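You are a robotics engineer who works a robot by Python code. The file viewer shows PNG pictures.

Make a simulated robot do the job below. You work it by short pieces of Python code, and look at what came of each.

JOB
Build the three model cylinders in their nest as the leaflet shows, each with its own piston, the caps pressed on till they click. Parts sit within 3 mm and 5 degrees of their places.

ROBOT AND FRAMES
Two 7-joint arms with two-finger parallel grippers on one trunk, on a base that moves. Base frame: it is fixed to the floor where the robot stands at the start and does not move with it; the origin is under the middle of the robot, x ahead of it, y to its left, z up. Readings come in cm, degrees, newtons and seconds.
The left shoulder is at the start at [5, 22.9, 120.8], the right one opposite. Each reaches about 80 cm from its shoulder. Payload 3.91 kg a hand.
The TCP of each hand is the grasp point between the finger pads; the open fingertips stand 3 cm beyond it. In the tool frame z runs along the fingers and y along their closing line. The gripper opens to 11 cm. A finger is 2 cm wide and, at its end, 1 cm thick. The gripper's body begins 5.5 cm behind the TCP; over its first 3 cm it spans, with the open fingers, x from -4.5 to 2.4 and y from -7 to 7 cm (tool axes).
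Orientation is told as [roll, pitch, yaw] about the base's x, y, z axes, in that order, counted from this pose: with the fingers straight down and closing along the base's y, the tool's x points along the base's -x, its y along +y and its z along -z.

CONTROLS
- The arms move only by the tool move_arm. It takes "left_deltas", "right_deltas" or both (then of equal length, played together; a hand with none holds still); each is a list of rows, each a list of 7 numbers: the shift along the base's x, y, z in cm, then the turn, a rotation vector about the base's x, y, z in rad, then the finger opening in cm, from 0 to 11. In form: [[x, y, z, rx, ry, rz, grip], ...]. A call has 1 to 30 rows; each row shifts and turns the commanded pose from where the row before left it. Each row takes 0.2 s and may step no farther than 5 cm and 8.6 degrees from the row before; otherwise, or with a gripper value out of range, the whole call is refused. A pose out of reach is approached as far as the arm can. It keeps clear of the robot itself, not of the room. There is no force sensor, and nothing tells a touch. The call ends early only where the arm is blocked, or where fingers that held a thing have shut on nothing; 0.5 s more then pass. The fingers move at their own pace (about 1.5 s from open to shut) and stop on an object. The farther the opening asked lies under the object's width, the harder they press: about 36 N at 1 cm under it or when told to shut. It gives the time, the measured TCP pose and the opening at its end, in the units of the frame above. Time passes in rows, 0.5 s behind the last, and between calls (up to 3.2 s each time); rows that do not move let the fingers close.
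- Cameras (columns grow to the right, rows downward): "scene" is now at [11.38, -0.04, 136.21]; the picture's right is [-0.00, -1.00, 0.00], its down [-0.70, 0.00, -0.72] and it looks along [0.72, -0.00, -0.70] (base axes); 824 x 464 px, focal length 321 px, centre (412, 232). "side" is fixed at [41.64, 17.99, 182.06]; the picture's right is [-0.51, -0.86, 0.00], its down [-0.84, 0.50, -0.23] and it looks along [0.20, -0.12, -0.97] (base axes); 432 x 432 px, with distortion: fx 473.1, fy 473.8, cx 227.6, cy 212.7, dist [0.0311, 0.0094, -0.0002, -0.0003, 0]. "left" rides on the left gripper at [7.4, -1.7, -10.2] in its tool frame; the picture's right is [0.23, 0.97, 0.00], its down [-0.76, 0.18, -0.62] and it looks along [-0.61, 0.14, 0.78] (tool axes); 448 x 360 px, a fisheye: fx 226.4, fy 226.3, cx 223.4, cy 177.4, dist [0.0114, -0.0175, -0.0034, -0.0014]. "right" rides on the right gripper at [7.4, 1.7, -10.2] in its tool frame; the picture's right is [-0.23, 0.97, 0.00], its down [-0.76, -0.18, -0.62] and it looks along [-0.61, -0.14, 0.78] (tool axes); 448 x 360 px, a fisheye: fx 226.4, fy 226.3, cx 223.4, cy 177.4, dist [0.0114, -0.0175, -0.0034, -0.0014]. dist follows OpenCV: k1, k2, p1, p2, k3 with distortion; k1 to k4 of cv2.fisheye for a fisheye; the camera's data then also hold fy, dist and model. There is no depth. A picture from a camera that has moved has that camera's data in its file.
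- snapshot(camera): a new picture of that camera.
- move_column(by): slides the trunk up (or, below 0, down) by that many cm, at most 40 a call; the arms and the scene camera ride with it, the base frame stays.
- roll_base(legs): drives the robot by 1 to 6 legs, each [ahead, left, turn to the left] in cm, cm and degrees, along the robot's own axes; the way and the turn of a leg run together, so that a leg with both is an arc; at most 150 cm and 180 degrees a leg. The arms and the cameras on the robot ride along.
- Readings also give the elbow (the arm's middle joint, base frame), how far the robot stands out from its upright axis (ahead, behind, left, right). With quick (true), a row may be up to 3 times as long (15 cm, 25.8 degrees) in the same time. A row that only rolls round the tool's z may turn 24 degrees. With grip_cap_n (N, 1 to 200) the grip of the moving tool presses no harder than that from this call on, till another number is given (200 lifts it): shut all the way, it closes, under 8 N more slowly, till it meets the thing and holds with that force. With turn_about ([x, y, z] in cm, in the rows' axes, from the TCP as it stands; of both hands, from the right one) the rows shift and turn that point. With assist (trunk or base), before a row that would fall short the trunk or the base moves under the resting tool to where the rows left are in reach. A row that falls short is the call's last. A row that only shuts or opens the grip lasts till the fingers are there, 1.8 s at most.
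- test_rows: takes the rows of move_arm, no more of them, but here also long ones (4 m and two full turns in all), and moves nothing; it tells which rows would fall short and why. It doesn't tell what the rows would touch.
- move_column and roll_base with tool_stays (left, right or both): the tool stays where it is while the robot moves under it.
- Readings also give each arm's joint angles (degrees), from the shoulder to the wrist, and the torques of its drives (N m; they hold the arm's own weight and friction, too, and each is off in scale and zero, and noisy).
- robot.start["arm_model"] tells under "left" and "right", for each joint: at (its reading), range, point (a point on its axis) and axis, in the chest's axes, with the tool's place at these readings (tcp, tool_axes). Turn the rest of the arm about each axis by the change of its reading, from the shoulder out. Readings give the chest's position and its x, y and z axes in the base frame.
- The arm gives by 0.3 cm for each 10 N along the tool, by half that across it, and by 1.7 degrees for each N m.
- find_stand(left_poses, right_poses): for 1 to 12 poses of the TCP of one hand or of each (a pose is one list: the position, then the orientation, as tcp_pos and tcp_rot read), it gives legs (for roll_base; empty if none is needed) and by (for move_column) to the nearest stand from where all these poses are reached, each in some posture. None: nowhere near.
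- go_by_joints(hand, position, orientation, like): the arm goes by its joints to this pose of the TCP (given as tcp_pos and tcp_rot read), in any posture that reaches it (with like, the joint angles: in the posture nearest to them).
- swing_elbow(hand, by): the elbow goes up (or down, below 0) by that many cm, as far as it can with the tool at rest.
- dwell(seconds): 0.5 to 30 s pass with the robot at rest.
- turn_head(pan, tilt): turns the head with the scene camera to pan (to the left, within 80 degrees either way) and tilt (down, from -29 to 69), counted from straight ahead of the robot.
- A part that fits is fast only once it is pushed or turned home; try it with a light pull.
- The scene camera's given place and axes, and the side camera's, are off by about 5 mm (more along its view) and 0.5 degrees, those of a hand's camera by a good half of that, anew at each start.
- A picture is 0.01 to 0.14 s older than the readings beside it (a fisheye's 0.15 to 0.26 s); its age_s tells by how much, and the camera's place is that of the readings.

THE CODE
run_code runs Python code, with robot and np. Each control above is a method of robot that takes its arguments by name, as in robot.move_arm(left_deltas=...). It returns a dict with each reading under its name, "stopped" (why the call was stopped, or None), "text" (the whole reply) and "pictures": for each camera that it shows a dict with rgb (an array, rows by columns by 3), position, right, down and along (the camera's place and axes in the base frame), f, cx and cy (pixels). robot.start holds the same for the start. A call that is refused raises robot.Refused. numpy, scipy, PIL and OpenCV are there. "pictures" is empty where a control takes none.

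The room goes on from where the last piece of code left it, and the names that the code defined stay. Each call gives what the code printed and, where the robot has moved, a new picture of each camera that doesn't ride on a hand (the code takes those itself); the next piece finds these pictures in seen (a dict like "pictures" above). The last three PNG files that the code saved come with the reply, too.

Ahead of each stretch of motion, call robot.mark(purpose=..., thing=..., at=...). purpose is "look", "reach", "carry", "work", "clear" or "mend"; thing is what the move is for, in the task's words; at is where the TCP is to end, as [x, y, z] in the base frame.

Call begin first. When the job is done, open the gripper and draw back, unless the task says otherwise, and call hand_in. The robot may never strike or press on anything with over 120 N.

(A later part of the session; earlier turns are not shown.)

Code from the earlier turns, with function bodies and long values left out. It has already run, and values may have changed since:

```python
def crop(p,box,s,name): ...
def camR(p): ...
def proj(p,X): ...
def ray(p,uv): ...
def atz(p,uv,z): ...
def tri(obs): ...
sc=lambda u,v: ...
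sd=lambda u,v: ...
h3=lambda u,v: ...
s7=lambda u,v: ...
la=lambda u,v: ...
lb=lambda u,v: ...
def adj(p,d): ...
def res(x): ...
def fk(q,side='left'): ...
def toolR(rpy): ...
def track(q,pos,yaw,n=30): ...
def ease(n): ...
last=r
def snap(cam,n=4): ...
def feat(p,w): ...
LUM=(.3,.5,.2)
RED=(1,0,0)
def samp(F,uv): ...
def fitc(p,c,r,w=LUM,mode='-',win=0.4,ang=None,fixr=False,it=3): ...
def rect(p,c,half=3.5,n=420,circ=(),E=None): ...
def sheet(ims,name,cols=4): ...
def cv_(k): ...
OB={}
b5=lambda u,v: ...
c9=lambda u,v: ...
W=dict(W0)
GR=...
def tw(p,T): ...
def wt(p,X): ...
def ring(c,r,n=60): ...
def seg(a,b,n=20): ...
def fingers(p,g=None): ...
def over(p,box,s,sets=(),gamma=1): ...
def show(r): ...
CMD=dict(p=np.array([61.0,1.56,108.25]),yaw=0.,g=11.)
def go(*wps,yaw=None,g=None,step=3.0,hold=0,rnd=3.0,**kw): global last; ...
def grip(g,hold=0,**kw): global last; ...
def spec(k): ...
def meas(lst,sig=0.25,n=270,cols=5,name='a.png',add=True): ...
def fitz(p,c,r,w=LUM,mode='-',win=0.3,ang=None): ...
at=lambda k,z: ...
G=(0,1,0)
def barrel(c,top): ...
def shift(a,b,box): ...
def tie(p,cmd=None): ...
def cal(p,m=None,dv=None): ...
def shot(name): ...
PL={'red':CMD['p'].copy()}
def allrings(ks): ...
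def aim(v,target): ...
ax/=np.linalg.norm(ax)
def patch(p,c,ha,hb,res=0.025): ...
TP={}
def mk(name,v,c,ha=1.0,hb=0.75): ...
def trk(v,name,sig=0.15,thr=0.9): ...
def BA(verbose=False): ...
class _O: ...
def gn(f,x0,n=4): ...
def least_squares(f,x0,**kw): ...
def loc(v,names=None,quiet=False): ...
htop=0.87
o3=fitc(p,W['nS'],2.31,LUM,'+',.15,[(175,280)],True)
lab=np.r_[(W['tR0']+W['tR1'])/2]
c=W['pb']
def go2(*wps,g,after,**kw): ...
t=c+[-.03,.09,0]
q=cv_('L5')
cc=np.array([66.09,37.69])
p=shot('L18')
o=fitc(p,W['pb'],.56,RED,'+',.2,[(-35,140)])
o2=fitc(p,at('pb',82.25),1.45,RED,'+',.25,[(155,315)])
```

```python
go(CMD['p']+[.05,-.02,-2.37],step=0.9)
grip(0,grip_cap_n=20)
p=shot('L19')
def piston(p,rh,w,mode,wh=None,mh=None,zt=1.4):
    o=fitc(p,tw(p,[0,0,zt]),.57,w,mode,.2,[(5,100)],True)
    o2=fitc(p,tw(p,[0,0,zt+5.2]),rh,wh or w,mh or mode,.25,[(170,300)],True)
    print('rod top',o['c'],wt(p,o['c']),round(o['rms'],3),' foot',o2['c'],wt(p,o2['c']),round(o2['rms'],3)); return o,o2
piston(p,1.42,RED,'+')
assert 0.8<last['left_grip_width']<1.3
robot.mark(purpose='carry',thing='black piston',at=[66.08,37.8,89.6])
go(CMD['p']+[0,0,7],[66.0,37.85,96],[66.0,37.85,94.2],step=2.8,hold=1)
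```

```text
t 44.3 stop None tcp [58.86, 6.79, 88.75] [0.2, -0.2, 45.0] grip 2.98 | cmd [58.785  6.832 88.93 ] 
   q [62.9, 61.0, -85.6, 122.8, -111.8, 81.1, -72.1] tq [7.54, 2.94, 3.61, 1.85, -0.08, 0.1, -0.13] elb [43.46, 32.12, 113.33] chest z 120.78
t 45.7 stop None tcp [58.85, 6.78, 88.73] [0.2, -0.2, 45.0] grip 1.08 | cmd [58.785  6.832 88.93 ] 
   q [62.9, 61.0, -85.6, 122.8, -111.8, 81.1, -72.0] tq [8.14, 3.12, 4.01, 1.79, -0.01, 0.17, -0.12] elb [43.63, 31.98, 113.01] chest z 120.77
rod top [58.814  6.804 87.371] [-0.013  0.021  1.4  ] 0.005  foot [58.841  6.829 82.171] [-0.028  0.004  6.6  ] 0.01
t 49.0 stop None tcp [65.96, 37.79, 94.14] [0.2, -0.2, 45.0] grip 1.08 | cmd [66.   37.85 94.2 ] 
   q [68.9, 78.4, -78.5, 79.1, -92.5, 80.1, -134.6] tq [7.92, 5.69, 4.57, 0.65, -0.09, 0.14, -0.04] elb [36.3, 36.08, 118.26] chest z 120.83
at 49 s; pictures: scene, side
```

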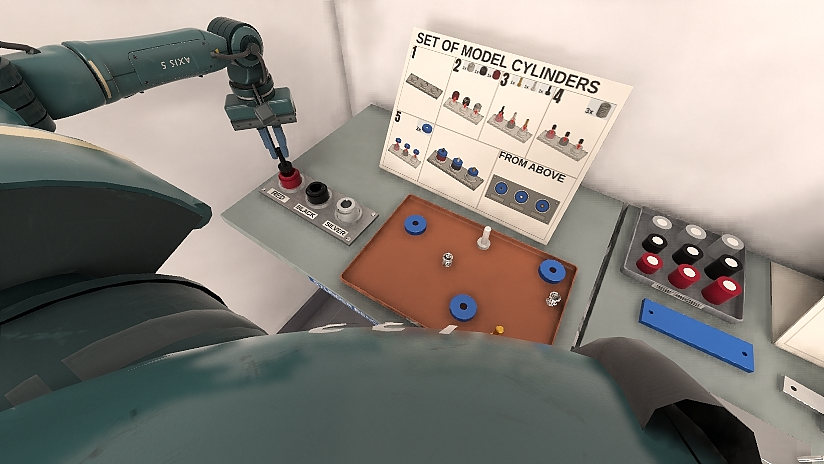

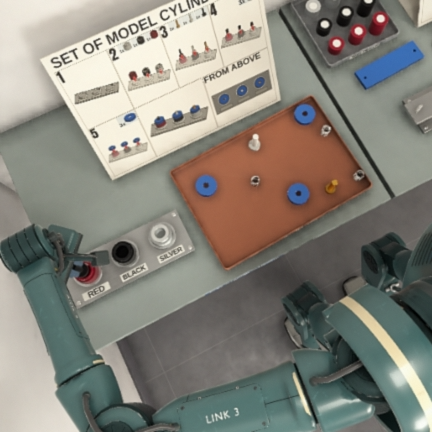

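```python
shot('L20'); p=loc('L20')
ZT=86.17
BC={'red':np.array([66.08,37.8,ZT]),'black':np.array([65.51,29.33,ZT]),'silver':np.array([65.0,20.84,ZT])}
o,o2=piston(p,1.42,RED,'+')
over(p,(150,50,310,190),7,[np.vstack([ring(o['c'],o['r']),ring(tw(p,[0,0,6.6]),1.42)]),np.vstack([ring(BC['red'],1.49),ring(BC['red'],1.88),ring(BC['red']-[0,0,.55],2.25)])],0.7).save('a.png')
over(p,(0,0,448,260),3,[np.vstack([ring(BC['black'],1.29),ring(BC['black']-[0,0,.55],2.25)])],0.8).save('b.png')
```

```text
L20 ['tR0', 'tR1', 'tB1', 'tB2'] dv [ 0.107 -0.008 -0.018] cost 1.3 tcp [66.052 37.792 94.134] tcp-cmd [ 0.052 -0.058 -0.066]
rod top [66.053 37.819 92.734] [-0.015  0.016  1.4  ] 0.01  foot [66.203 38.081 87.534] [-0.285  0.082  6.601] 0.02
at 49 s; pictures: a.png, b.png
```

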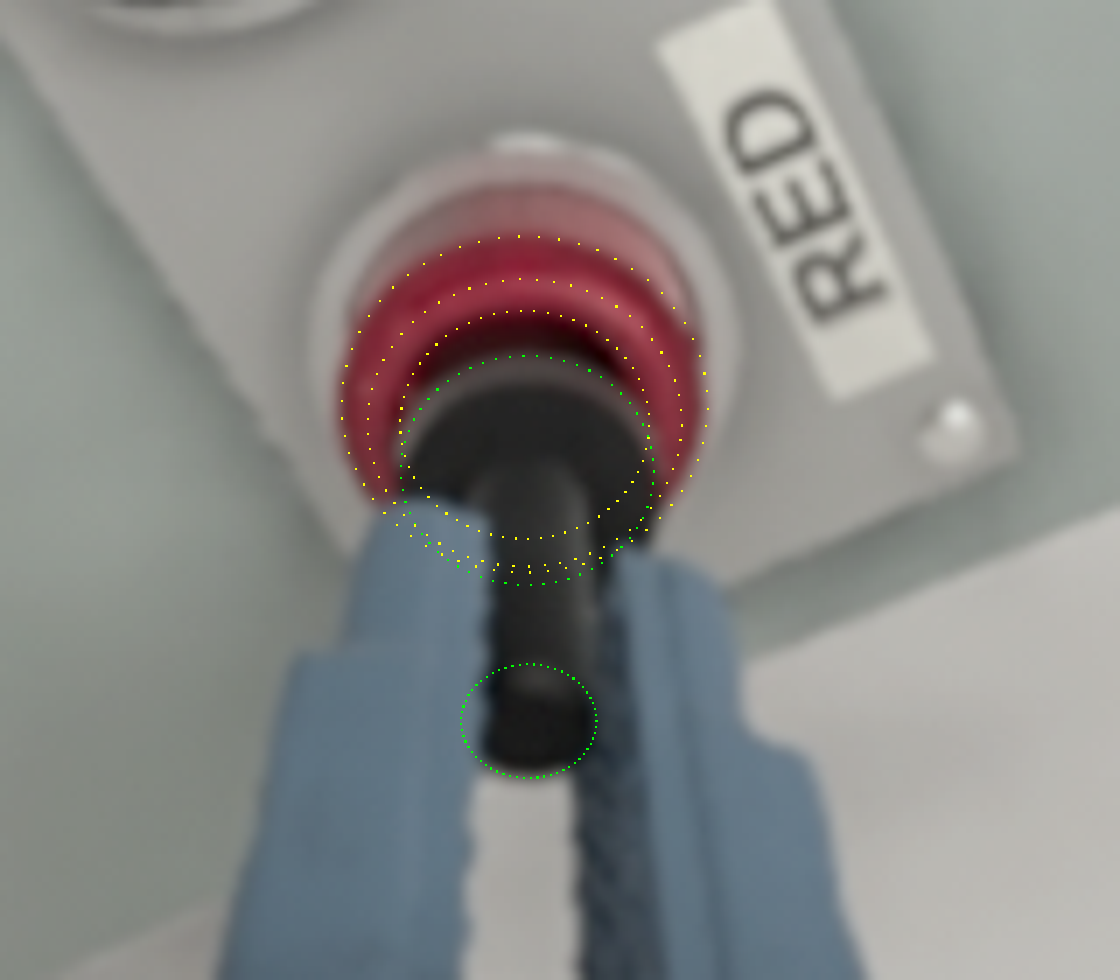

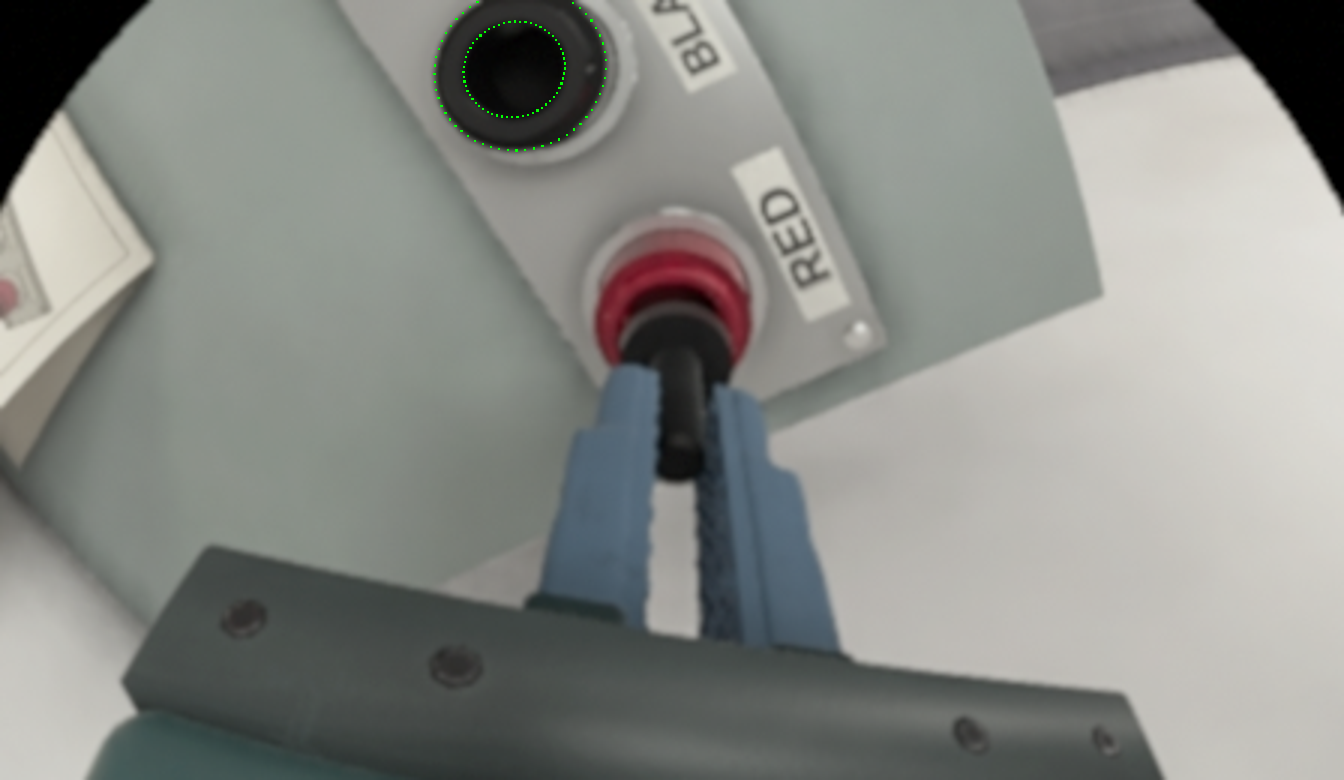

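```python
o=fitc(p,BC['red'],1.47,RED,'+',.15,[(165,300)],True); print('bore',o['c'])
o3=fitc(p,BC['red']-[0,0,.6],2.25,G,'+',.15,[(120,345)]); print('shoulder',o3['c'],o3['r'])
o2=fitc(p,tw(p,[0,0,6.6]),1.42,G,'-',.12,[(185,285)],True); print('foot',o2['c'],wt(p,o2['c']),tw(p,[-.028,.004,6.6]))
d=((o['c']+o3['c']+BC['red'])/3-(o2['c']+tw(p,[-.028,.004,6.6]))/2)[:2]; print(d); assert np.abs(d).max()<.15
go(CMD['p']+[d[0],d[1],-.8],CMD['p']+[d[0],d[1],-4.45],step=0.55,hold=1)
shot('L21'); p=loc('L21')
o=fitc(p,tw(p,[0,0,1.4]),.57,RED,'+',.2,[(5,100)],True); print('rod top',o['c'],wt(p,o['c']))
def bsets(k): return np.vstack([ring(BC[k],{'red':1.49,'black':1.3,'silver':1.11}[k]),ring(BC[k],1.88),ring(BC[k]-[0,0,.6],2.25)])
over(p,(150,50,310,190),7,[ring(tw(p,[0,0,1.4]),.57),bsets('red')],0.7).save('a.png')
```

```text
bore [66.122 37.718 86.17 ]
shoulder [66.116 37.764 85.57 ] 2.255557637262865
foot [66.02  37.786 87.534] [0.052 0.003 6.6  ] [66.076 37.844 87.534]
[ 0.058 -0.055]
t 51.0 stop None tcp [66.04, 37.81, 89.75] [0.2, -0.2, 45.0] grip 1.08 | cmd [66.058 37.795 89.75 ] 
   q [64.3, 76.2, -80.1, 76.3, -92.5, 73.8, -135.1] tq [8.23, 6.05, 4.44, 0.37, 0.01, 0.24, -0.13] elb [37.18, 35.72, 117.28] chest z 120.83
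L21 ['tR0', 'tR1', 'tB2'] dv [ 0.038 -0.065  0.01 ] cost 0.7 tcp [66.059 37.752 89.764] tcp-cmd [ 0.001 -0.043  0.014]
rod top [66.046 37.786 88.364] [-0.01  0.03  1.4 ]
at 51 s; pictures: scene, side, a.png
```

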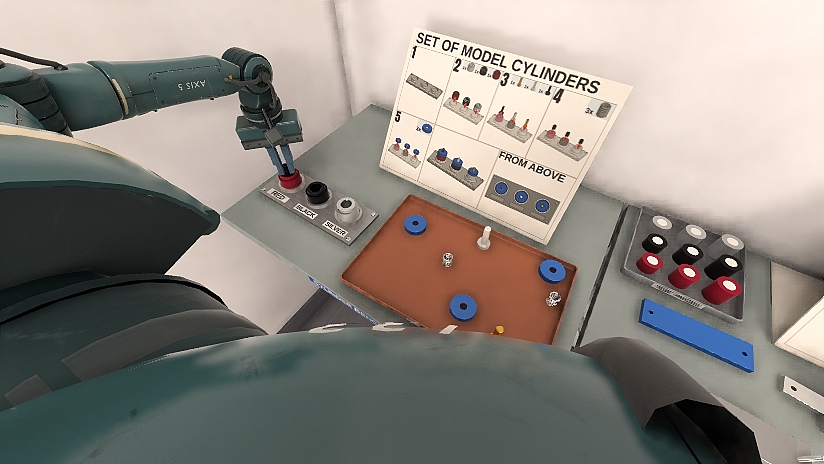

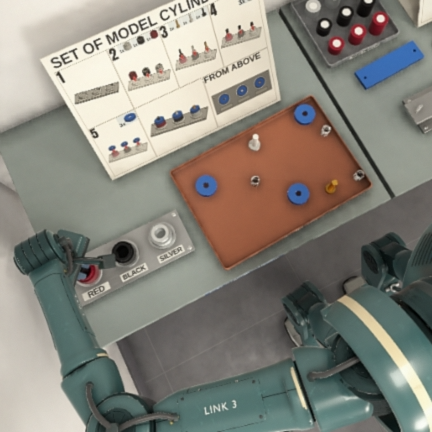

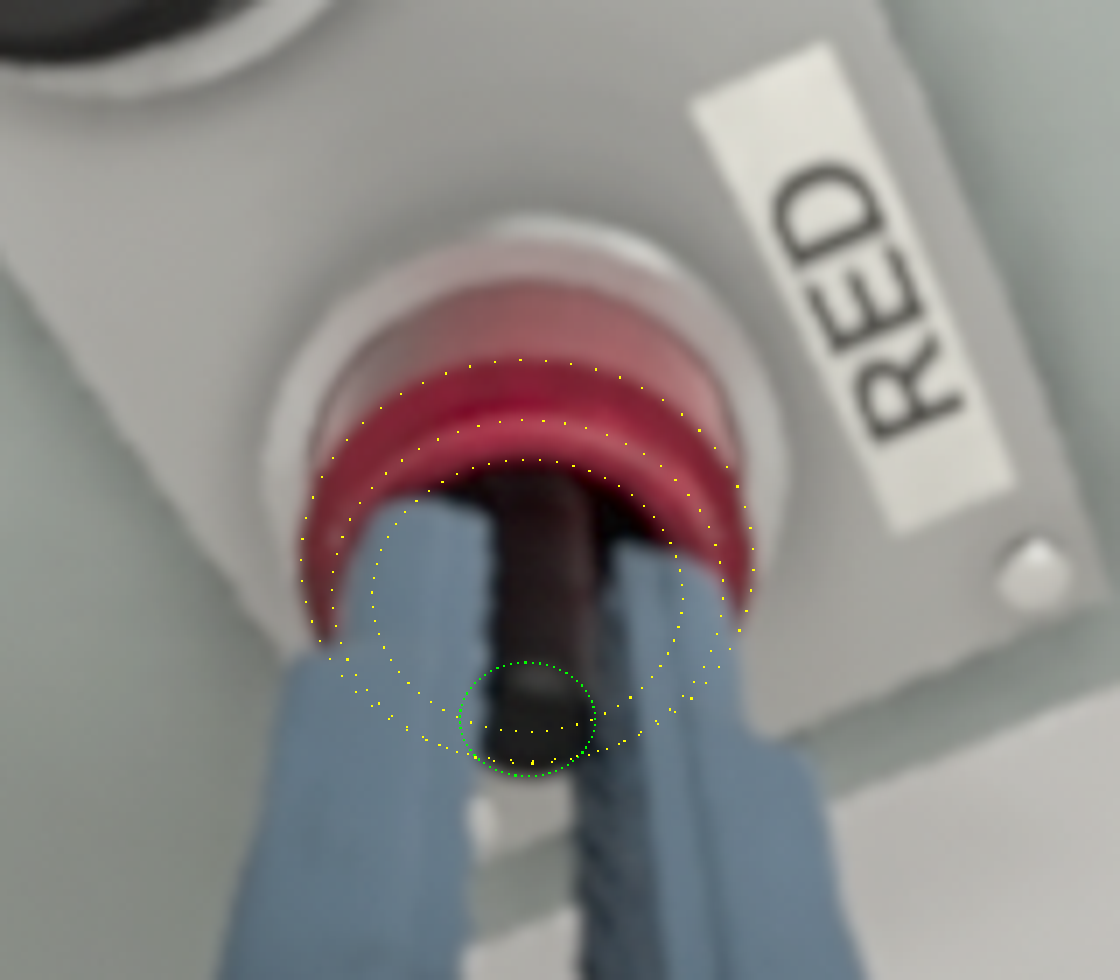

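```python
robot.mark(purpose='clear',thing='black piston',at=list(CMD['p']+[0,0,5]))
grip(3.0)
shot('L22'); p=loc('L22')
o=fitc(p,tw(p,[0,0,1.4]),.57,RED,'+',.2,[(5,100)],True); print('rod top',o['c'],wt(p,o['c']))
o2=fitc(p,BC['red'],1.49,RED,'+',.15,[(140,320)]); print('bore',o2['c'],o2['r'])
over(p,(150,50,310,190),7,[ring(o['c'],.57),bsets('red')],0.7).save('a.png')
c=W['pw']; print(c)
robot.mark(purpose='reach',thing='white piston',at=[c[0],c[1],88.85])
t=c+[-.02,.07,0]
go(CMD['p']+[0,0,5.5],[t[0],t[1],95],[t[0],t[1],91.3],hold=1)
```

```text
t 51.8 stop None tcp [66.12, 37.67, 89.65] [0.2, -0.2, 45.0] grip 3.0 | cmd [66.058 37.795 89.75 ] 
   q [64.3, 76.1, -80.1, 76.3, -92.6, 73.8, -135.0] tq [8.29, 5.93, 4.28, 0.29, 0.04, 0.21, -0.16] elb [37.16, 35.65, 117.09] chest z 120.83
L22 ['tR0', 'tR1', 'tB2'] dv [ 0.012 -0.023 -0.003] cost 0.1 tcp [66.108 37.658 89.666] tcp-cmd [ 0.05  -0.138 -0.084]
rod top [66.068 37.752 88.266] [-0.032  0.092  1.4  ]
bore [66.043 37.734 86.17 ] 1.4346347032382951
[72.604 -6.694 87.438]
t 55.9 stop None tcp [72.54, -6.69, 91.2] [0.2, -0.2, 45.0] grip 3.0 | cmd [72.584 -6.624 91.3  ] 
   q [72.2, 26.8, -84.1, 87.4, -106.0, 87.2, -74.8] tq [13.16, 0.83, 4.93, 1.52, 0.0, 0.16, -0.18] elb [55.9, 18.3, 112.22] chest z 120.78
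at 56 s; pictures: scene, side, a.png
```

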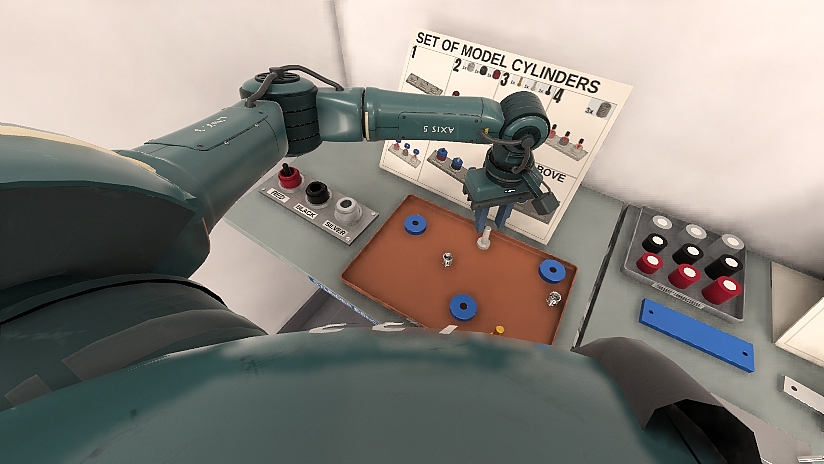

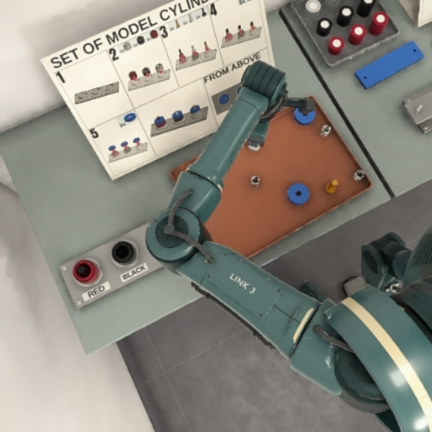

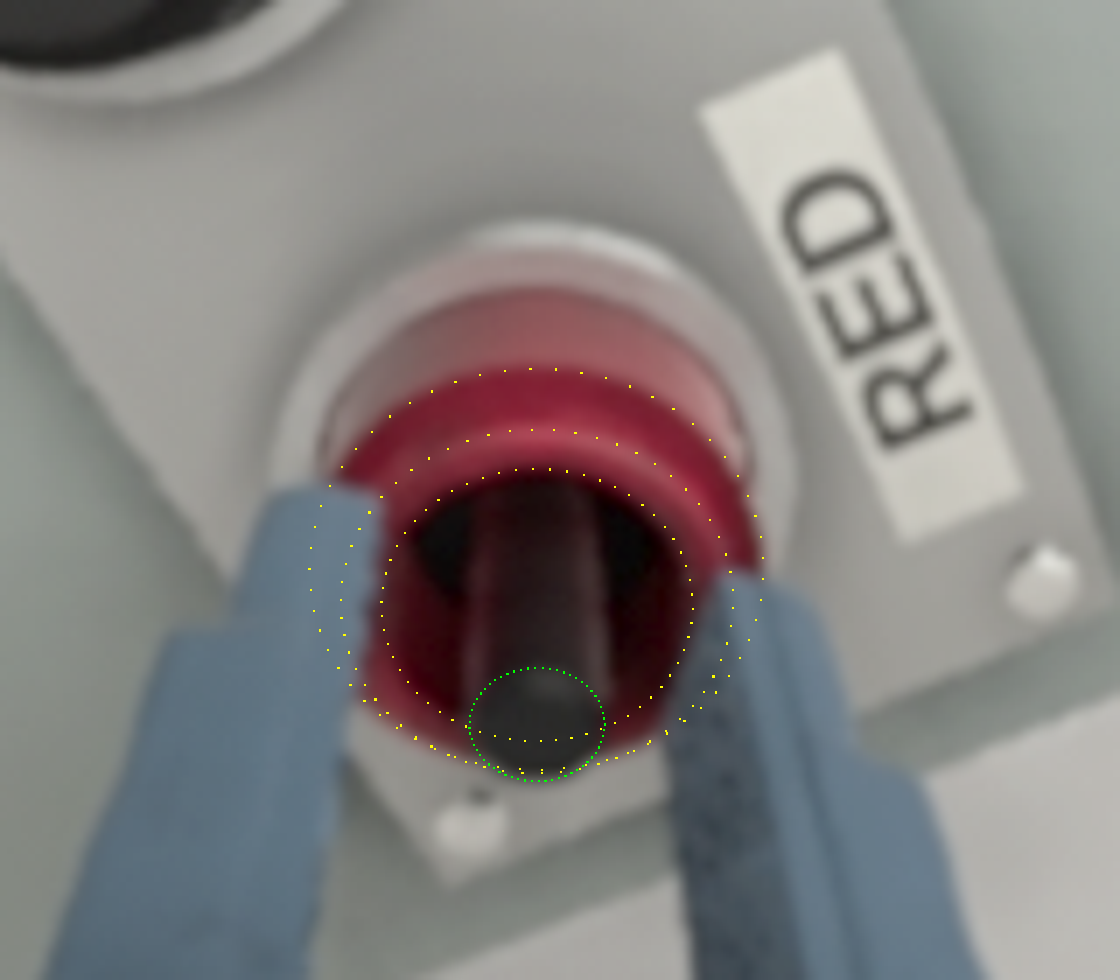

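```python
p=shot('L23'); B=(0,0,1)
o=fitc(p,W['pw'],.58,B,'-',.2,[(-35,140)]); print('rod top',o['c'],o['r'],wt(p,o['c']))
o2=fitc(p,at('pw',82.25),1.22,B,'-',.25,[(155,315)]); print('foot',o2['c'],o2['r'],wt(p,o2['c']))
over(p,(100,0,360,220),5,[np.vstack([ring(o['c'],o['r']),ring(o2['c'],o2['r'])]),allrings(['capA','s1','capB']),fingers(p)]).save('a.png')
print(p['tcp']-CMD['p'])
```

```text
rod top [72.579 -6.581 87.438] 0.5711538696629249 [-0.087  0.023  3.76 ]
foot [72.491 -6.639 82.25 ] 1.1904136328786976 [0.04  0.024 8.948]
[-0.053 -0.056 -0.102]
at 56 s; pictures: a.png
```

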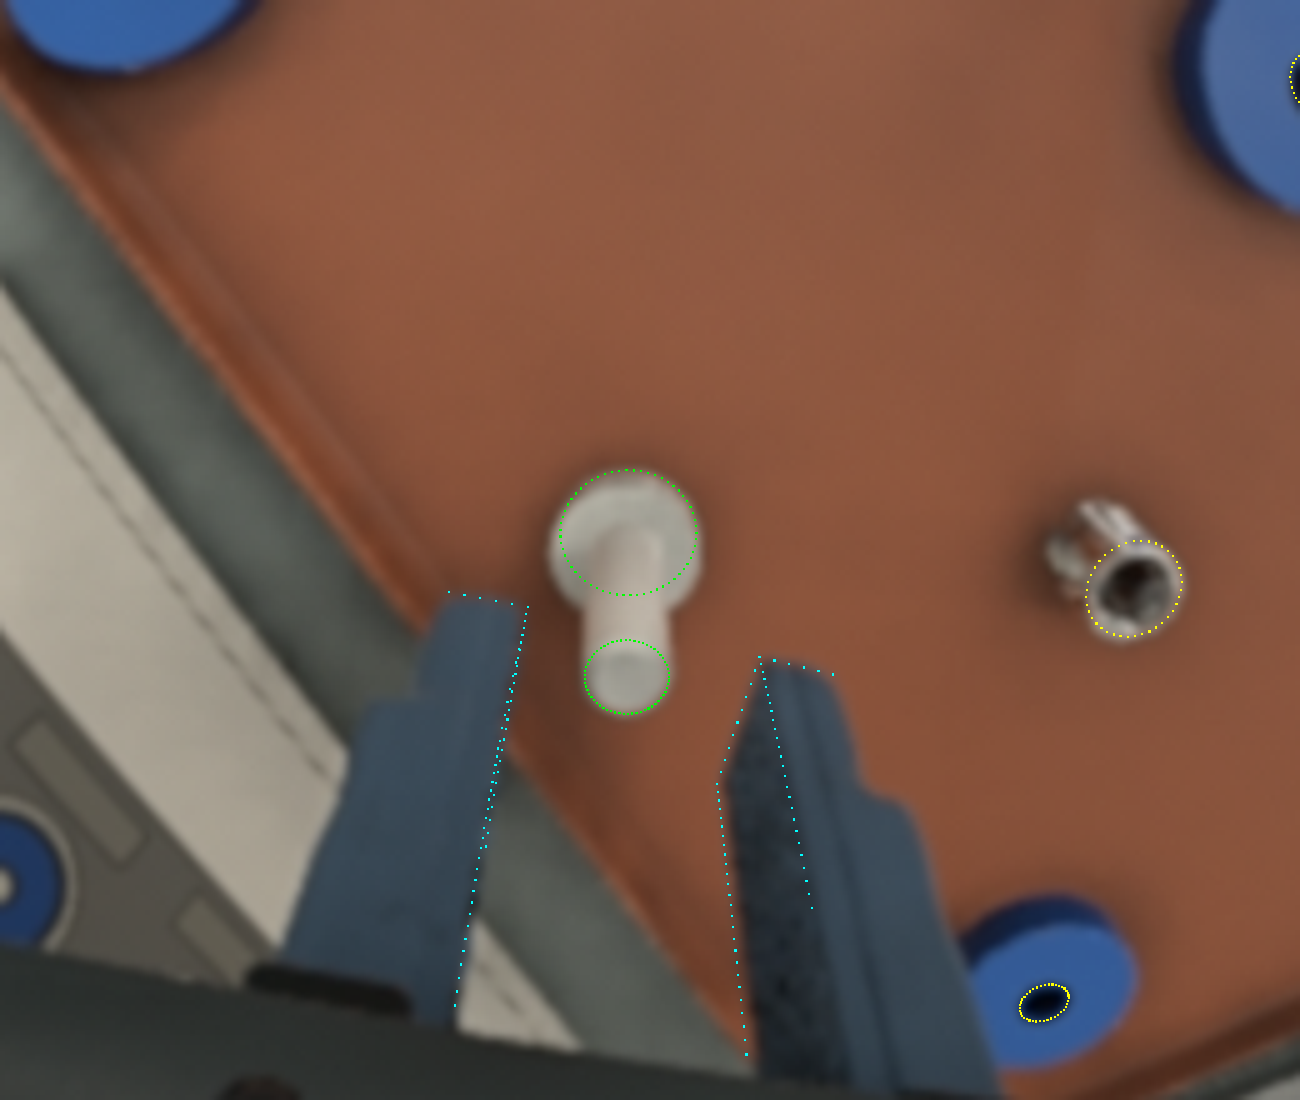

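```python
go(CMD['p']+[.02,.06,-2.36],step=0.9)
grip(0)
p=shot('L24')
o,o2=piston(p,1.22,B,'-'); FT=wt(p,o2['c'])
assert 0.8<last['left_grip_width']<1.3
robot.mark(purpose='carry',thing='white piston',at=[65.5,29.33,89.75])
go(CMD['p']+[0,0,7],[65.42,29.38,96],[65.42,29.38,94.2],step=2.8,hold=1)
```

```text
t 56.8 stop None tcp [72.55, -6.61, 88.79] [0.2, -0.2, 45.0] grip 3.0 | cmd [72.604 -6.564 88.94 ] 
   q [70.2, 26.2, -85.3, 85.5, -107.5, 84.7, -75.7] tq [13.03, 0.19, 4.57, 1.85, -0.04, 0.19, -0.1] elb [55.63, 18.09, 111.15] chest z 120.74
t 58.4 stop None tcp [72.53, -6.62, 88.86] [0.0, -0.1, 44.9] grip 1.09 | cmd [72.604 -6.564 88.94 ] 
   q [70.2, 26.4, -85.3, 85.8, -107.6, 84.7, -75.7] tq [13.2, 0.42, 4.74, 1.62, 0.02, 0.2, -0.1] elb [55.68, 18.1, 111.21] chest z 120.74
rod top [72.501 -6.545 87.48 ] [-0.035  0.053  1.4  ] 0.009  foot [72.454 -6.668 82.28 ] [ 0.102 -0.002  6.6  ] 0.009
t 62.1 stop None tcp [65.53, 29.4, 94.16] [0.0, -0.1, 44.9] grip 1.09 | cmd [65.42 29.38 94.2 ] 
   q [67.4, 78.2, -77.3, 95.0, -95.6, 80.9, -118.3] tq [8.31, 4.22, 5.02, 0.28, -0.08, 0.3, -0.11] elb [36.44, 35.99, 118.19] chest z 120.74
at 62 s; pictures: scene, side
```

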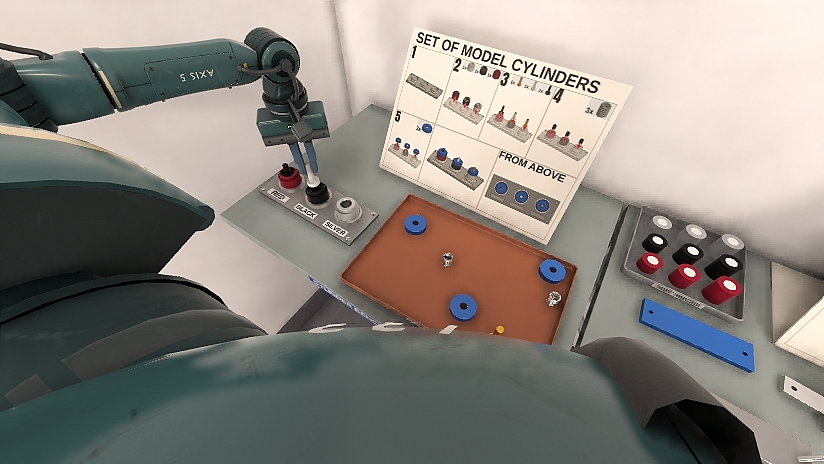

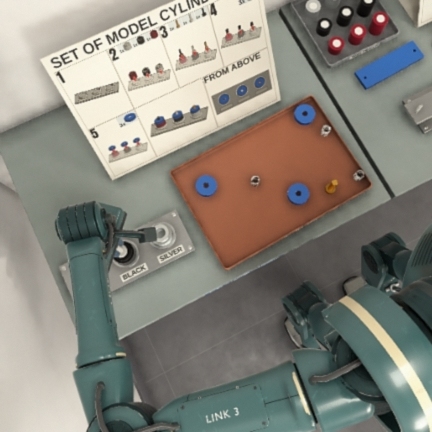

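```python
shot('L25'); p=loc('L25')
o,o2=piston(p,1.22,B,'-')
o4=fitc(p,tw(p,[0,0,5.85]),1.24,LUM,'-',.2,[(125,160),(310,350)]); print('head sides',wt(p,o4['c']),o4['r'])
o3=fitc(p,BC['black']-[0,0,.6],2.25,G,'+',.15,[(120,345)]); print('shoulder',o3['c'],o3['r'])
q=cv_('L20'); o5=fitc(q,BC['black'],1.29,LUM,'+',.15); print('black from above',o5['c'],o5['r'])
o5=fitc(p,BC['silver'],1.1,LUM,'+',.15); print('silver from above',o5['c'],o5['r'])
over(p,(130,0,310,190),6,[np.vstack([ring(tw(p,[0,0,1.4]),.57),ring(tw(p,[0,0,6.6]),1.22)]),bsets('black'),bsets('silver')],0.7).save('a.png')
```

```text
L25 ['tR0', 'tR1', 'tB0', 'tB1', 'tB2', 'tS2'] dv [-0.037 -0.048 -0.015] cost 0.6 tcp [65.481 29.366 94.14 ] tcp-cmd [ 0.061 -0.014 -0.06 ]
rod top [65.491 29.781 92.74 ] [-0.296  0.288  1.401] 0.024  foot [65.397 29.27  87.54 ] [ 0.147 -0.008  6.6  ] 0.011
head sides [ 0.2   -0.019  5.849] 1.2959545741349012
shoulder [65.508 29.325 85.57 ] 2.241353091517817
black from above [65.498 29.347 86.17 ] 1.3061815701072041
silver from above [64.968 20.93  86.17 ] 1.1246012552089253
at 62 s; pictures: a.png
```

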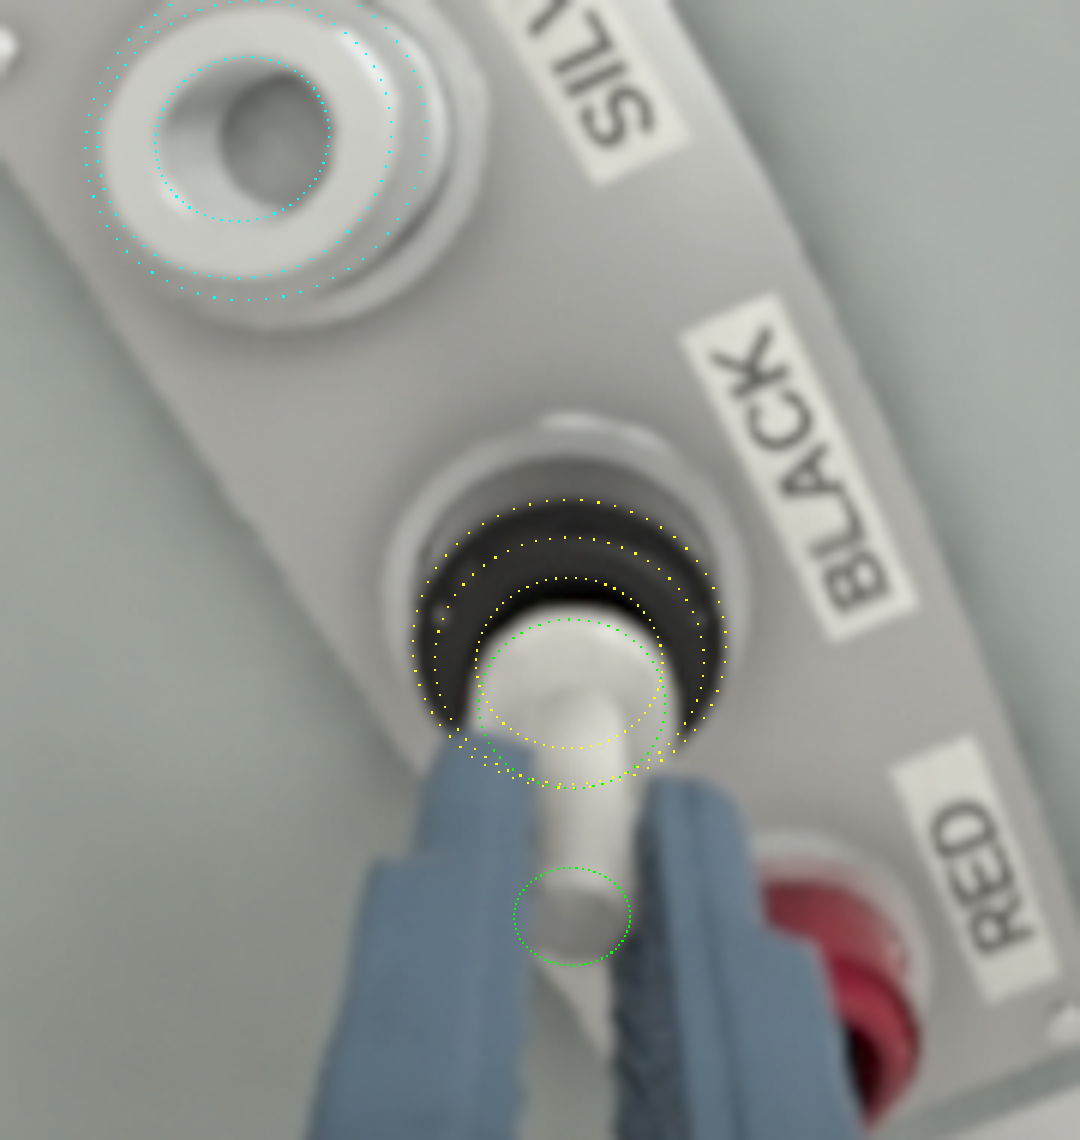

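```python
go(CMD['p']+[.035,.005,-.8],CMD['p']+[.035,.005,-4.4],step=0.55,hold=1)
shot('L26'); p=loc('L26')
over(p,(150,50,310,190),7,[ring(tw(p,[0,0,1.4]),.57),bsets('black')],0.8).save('a.png')
```

```text
t 64.2 stop None tcp [65.57, 29.43, 89.77] [0.1, -0.1, 45.0] grip 1.09 | cmd [65.455 29.385 89.8  ] 
   q [62.9, 76.0, -79.2, 92.2, -97.4, 74.7, -118.5] tq [7.64, 5.22, 4.82, 0.64, -0.03, 0.1, -0.11] elb [37.27, 35.51, 116.86] chest z 120.75
L26 ['tR0', 'tR1', 'tB0', 'tB1', 'tB2', 'tS2'] dv [ 0.009 -0.059  0.048] cost 0.9 tcp [65.559 29.351 89.826] tcp-cmd [ 0.104 -0.034  0.026]
at 64 s; pictures: scene, side, a.png
```

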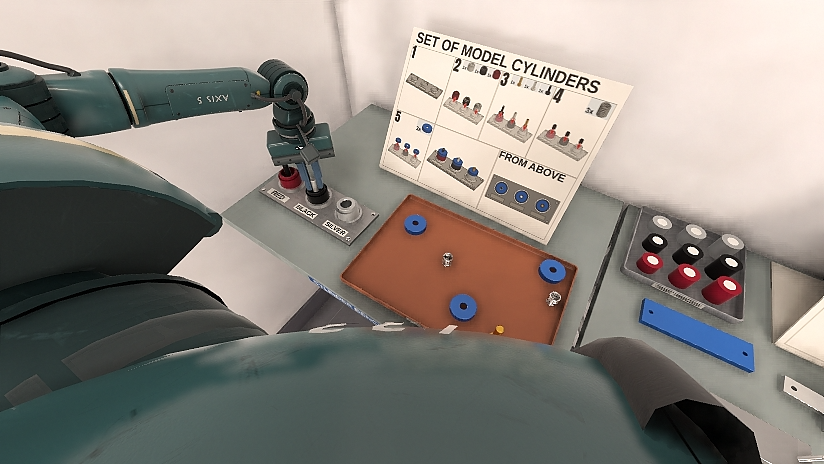

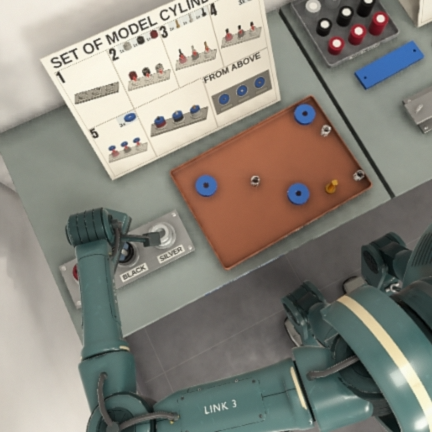

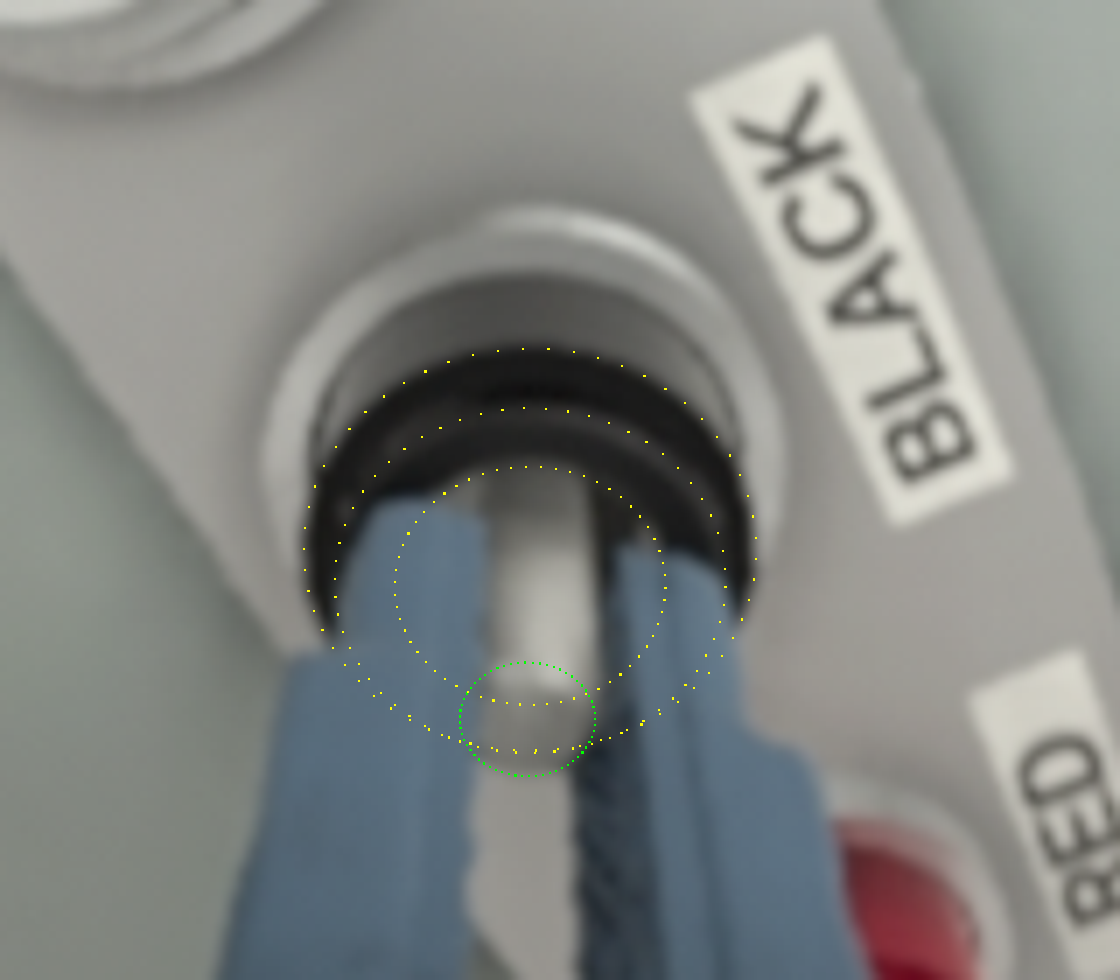

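```python
robot.mark(purpose='clear',thing='white piston',at=list(CMD['p']+[0,0,5]))
grip(3.0)
shot('L27'); p=loc('L27')
over(p,(150,50,310,190),5,[ring(np.r_[BC['black'][:2],88.33],.57),bsets('black')],0.8).save('a.png')
c=W['py']; print(c)
robot.mark(purpose='reach',thing='brass piston',at=[c[0],c[1],88.85])
t=c+[-.02,.09,0]
go(CMD['p']+[0,0,5.5],[t[0],t[1],95],[t[0],t[1],91.3],hold=1)
```

```text
t 65.0 stop None tcp [65.57, 29.43, 89.77] [0.1, -0.1, 45.0] grip 3.0 | cmd [65.455 29.385 89.8  ] 
   q [62.9, 76.0, -79.2, 92.2, -97.4, 74.7, -118.5] tq [8.23, 5.9, 4.67, 0.49, -0.01, 0.22, -0.15] elb [37.27, 35.51, 116.86] chest z 120.74
L27 ['tR0', 'tR1', 'tB0', 'tB1', 'tB2', 'tS2'] dv [-0.011 -0.071 -0.108] cost 2.0 tcp [65.539 29.339 89.669] tcp-cmd [ 0.084 -0.046 -0.131]
[ 55.499 -15.534  87.439]
t 69.2 stop None tcp [55.58, -15.46, 91.27] [0.1, -0.1, 45.0] grip 3.0 | cmd [ 55.479 -15.444  91.3  ] 
   q [67.5, 19.4, -88.8, 115.4, -112.0, 93.5, -40.0] tq [9.92, -0.09, 4.16, 2.12, 0.01, 0.11, -0.14] elb [56.58, 14.28, 109.41] chest z 120.74
at 69 s; pictures: scene, side, a.png
```

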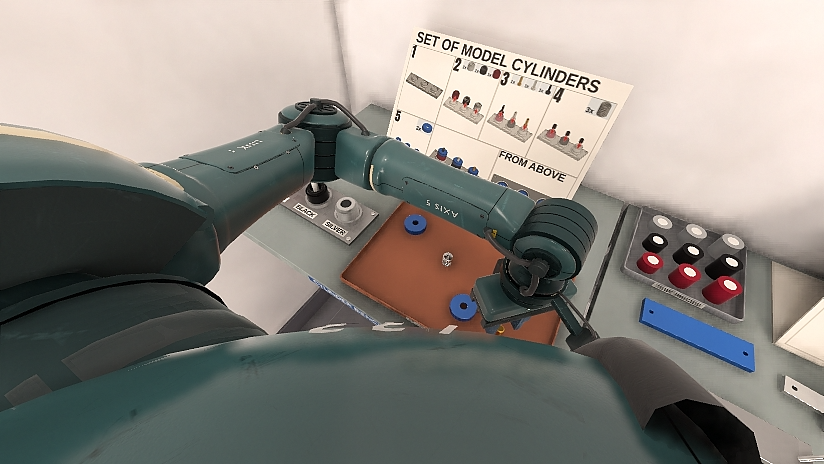

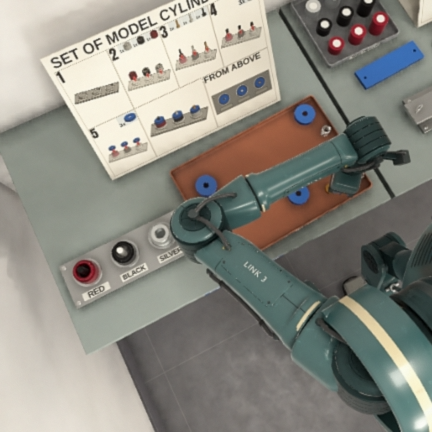

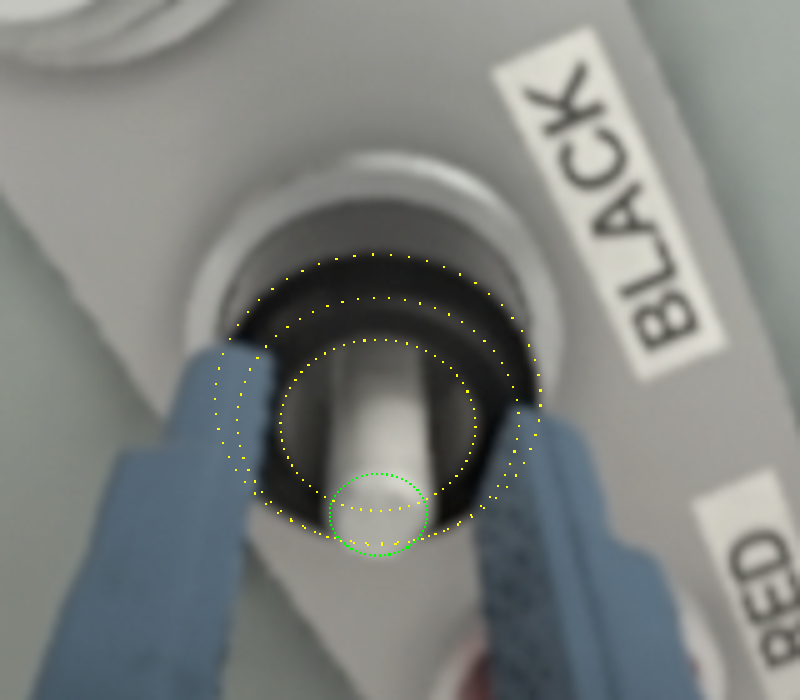

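```python
p=shot('L28')
o=fitc(p,W['py'],.58,G,'-',.2,[(-35,140)]); print('rod top',o['c'],o['r'],wt(p,o['c']))
o2=fitc(p,at('py',83.0),1.05,G,'-',.25,[(125,345)]); print('head top',o2['c'],o2['r'],wt(p,o2['c']))
over(p,(60,0,360,220),4.5,[np.vstack([ring(o['c'],o['r']),ring(o2['c'],o2['r'])]),allrings(['s2','s3','capB']),fingers(p)]).save('a.png')
print(p['tcp']-CMD['p'])
```

```text
rod top [ 55.515 -15.5    87.439] 0.6085273739282852 [0.062 0.009 3.864]
head top [ 55.548 -15.425  83.   ] 1.0842649367218633 [0.001 0.029 8.303]
[ 0.083 -0.032  0.003]
at 69 s; pictures: a.png
```

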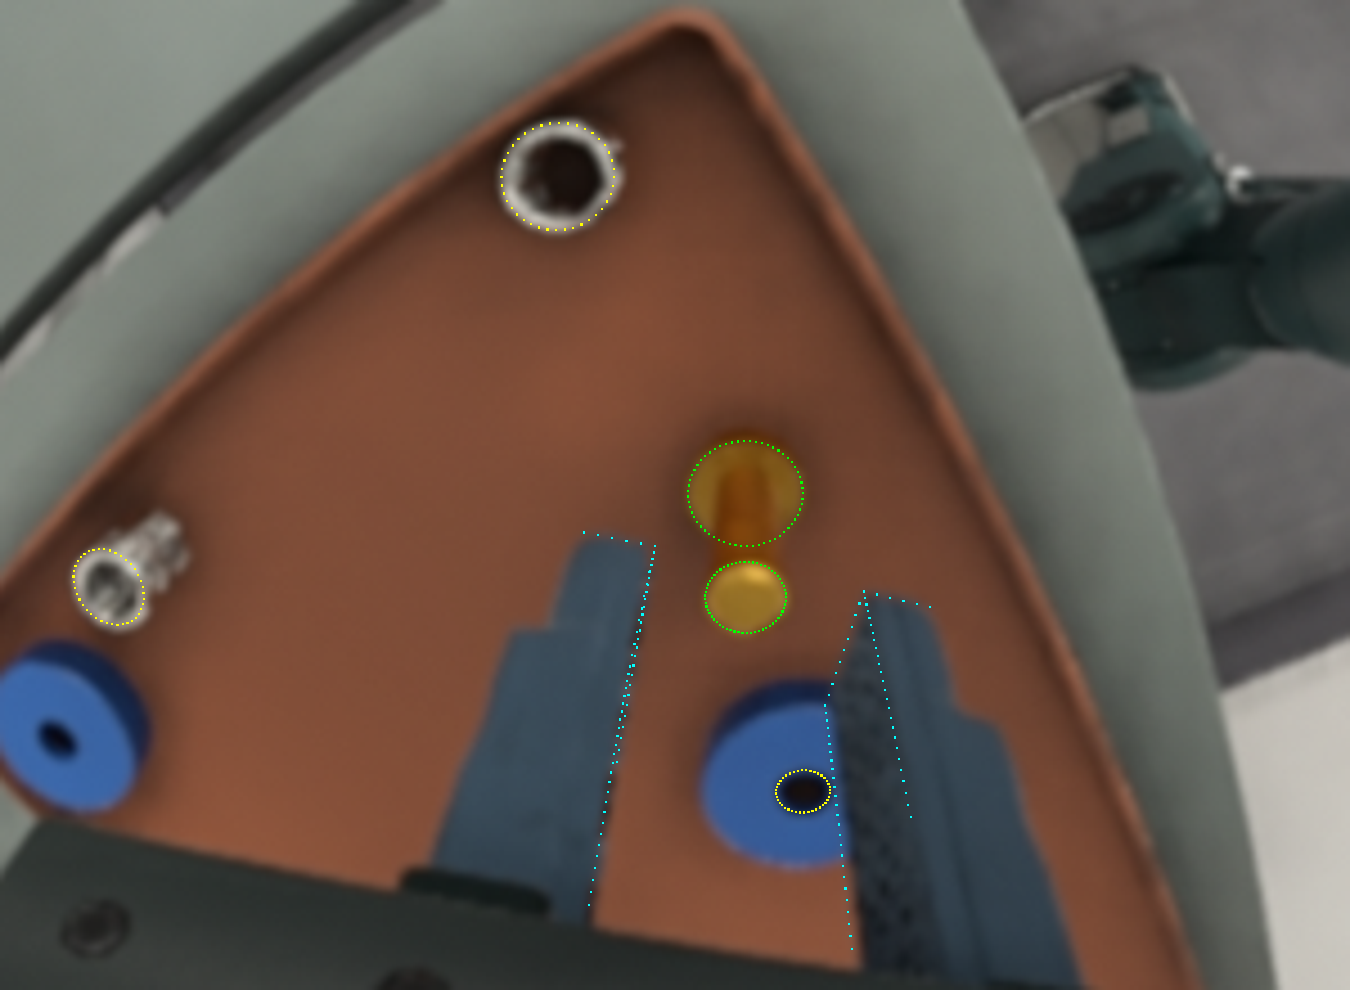

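```python
OB[('L28','py')]=(o['uv'],0.3)
go(CMD['p']+[-.015,.01,-2.37],step=0.9)
grip(0)
p=shot('L29')
o=fitc(p,tw(p,[0,0,1.4]),.58,G,'-',.2,[(5,100)],True); print('rod top',wt(p,o['c']))
o2=fitc(p,tw(p,[0,0,5.84]),1.08,G,'-',.2,[(140,330)]); print('head top',wt(p,o2['c']),o2['r'])
assert 0.8<last['left_grip_width']<1.3
robot.mark(purpose='carry',thing='brass piston',at=[65.0,20.86,89.75])
go(CMD['p']+[0,0,7],[64.93,20.96,96],[64.93,20.96,94.2],step=2.8,hold=1)
```

```text
t 70.1 stop None tcp [55.66, -15.41, 88.72] [0.1, -0.2, 45.0] grip 3.0 | cmd [ 55.464 -15.434  88.93 ] 
   q [65.5, 19.6, -91.0, 113.9, -115.0, 91.2, -40.9] tq [10.01, -0.12, 4.23, 2.36, -0.07, 0.08, -0.16] elb [55.87, 14.62, 108.31] chest z 120.74
t 71.6 stop None tcp [55.67, -15.41, 88.7] [0.1, 0.2, 44.9] grip 1.11 | cmd [ 55.464 -15.434  88.93 ] 
   q [65.4, 19.7, -90.9, 113.8, -114.8, 91.0, -41.0] tq [10.41, -0.96, 3.96, 2.68, 0.04, 0.18, -0.1] elb [55.99, 14.78, 108.51] chest z 120.74
rod top [ 0.117 -0.082  1.4  ]
head top [0.103 0.012 5.84 ] 1.07603424531187
t 75.4 stop None tcp [65.16, 20.89, 94.13] [0.1, 0.1, 44.9] grip 1.11 | cmd [64.93 20.96 94.2 ] 
   q [67.4, 73.1, -77.2, 105.7, -98.7, 83.3, -102.8] tq [8.48, 4.19, 5.07, 1.11, -0.05, 0.18, -0.1] elb [38.93, 35.02, 116.91] chest z 120.74
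at 75 s; pictures: scene, side
```

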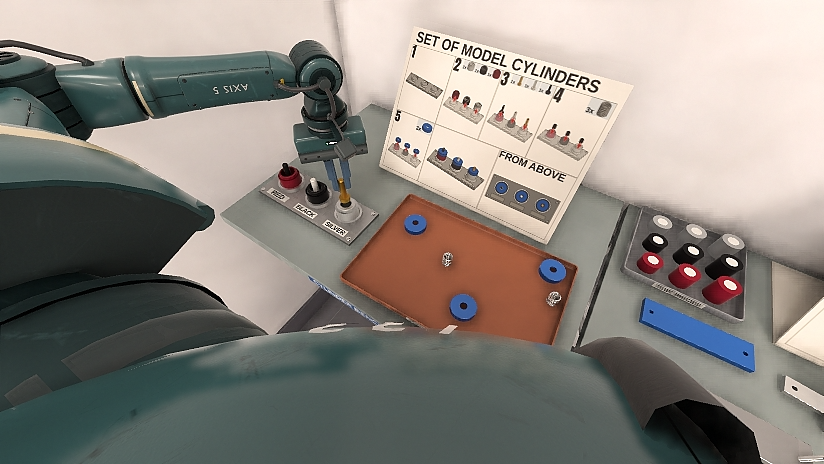

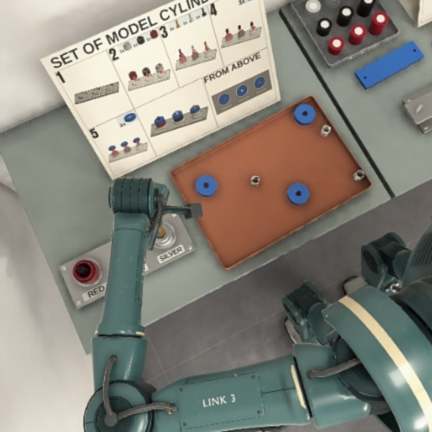

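```python
shot('L30'); p=loc('L30'); YEL=(1,0,-1)
o=fitc(p,tw(p,[0,0,1.4]),.57,YEL,'-',.2,[(5,100)],True); print('rod top',wt(p,o['c']))
o2=fitc(p,tw(p,[0,0,6.6]),1.04,YEL,'-',.2,[(160,310)],True); print('foot',o2['c'],wt(p,o2['c']),o2['r'])
o3=fitc(p,BC['silver'],1.11,LUM,'+',.15,[(185,285)],True); print('bore',o3['c'],o3['r'])
over(p,(160,50,300,170),8,[np.vstack([ring(tw(p,[0,0,1.4]),.57),ring(tw(p,[0,0,6.6]),1.04)]),bsets('silver')]).save('a.png')
```

```text
L30 ['tB0', 'tB1', 'tB2', 'tS2', 'tS0', 'tS1'] dv [-0.098  0.105  0.125] cost 4.8 tcp [65.041 20.993 94.255] tcp-cmd [0.111 0.033 0.055]
rod top [ 0.173 -0.016  1.4  ]
foot [64.951 20.879 87.655] [ 0.142 -0.034  6.6  ] 1.04
bore [64.978 20.842 86.17 ] 1.11
at 75 s; pictures: a.png
```

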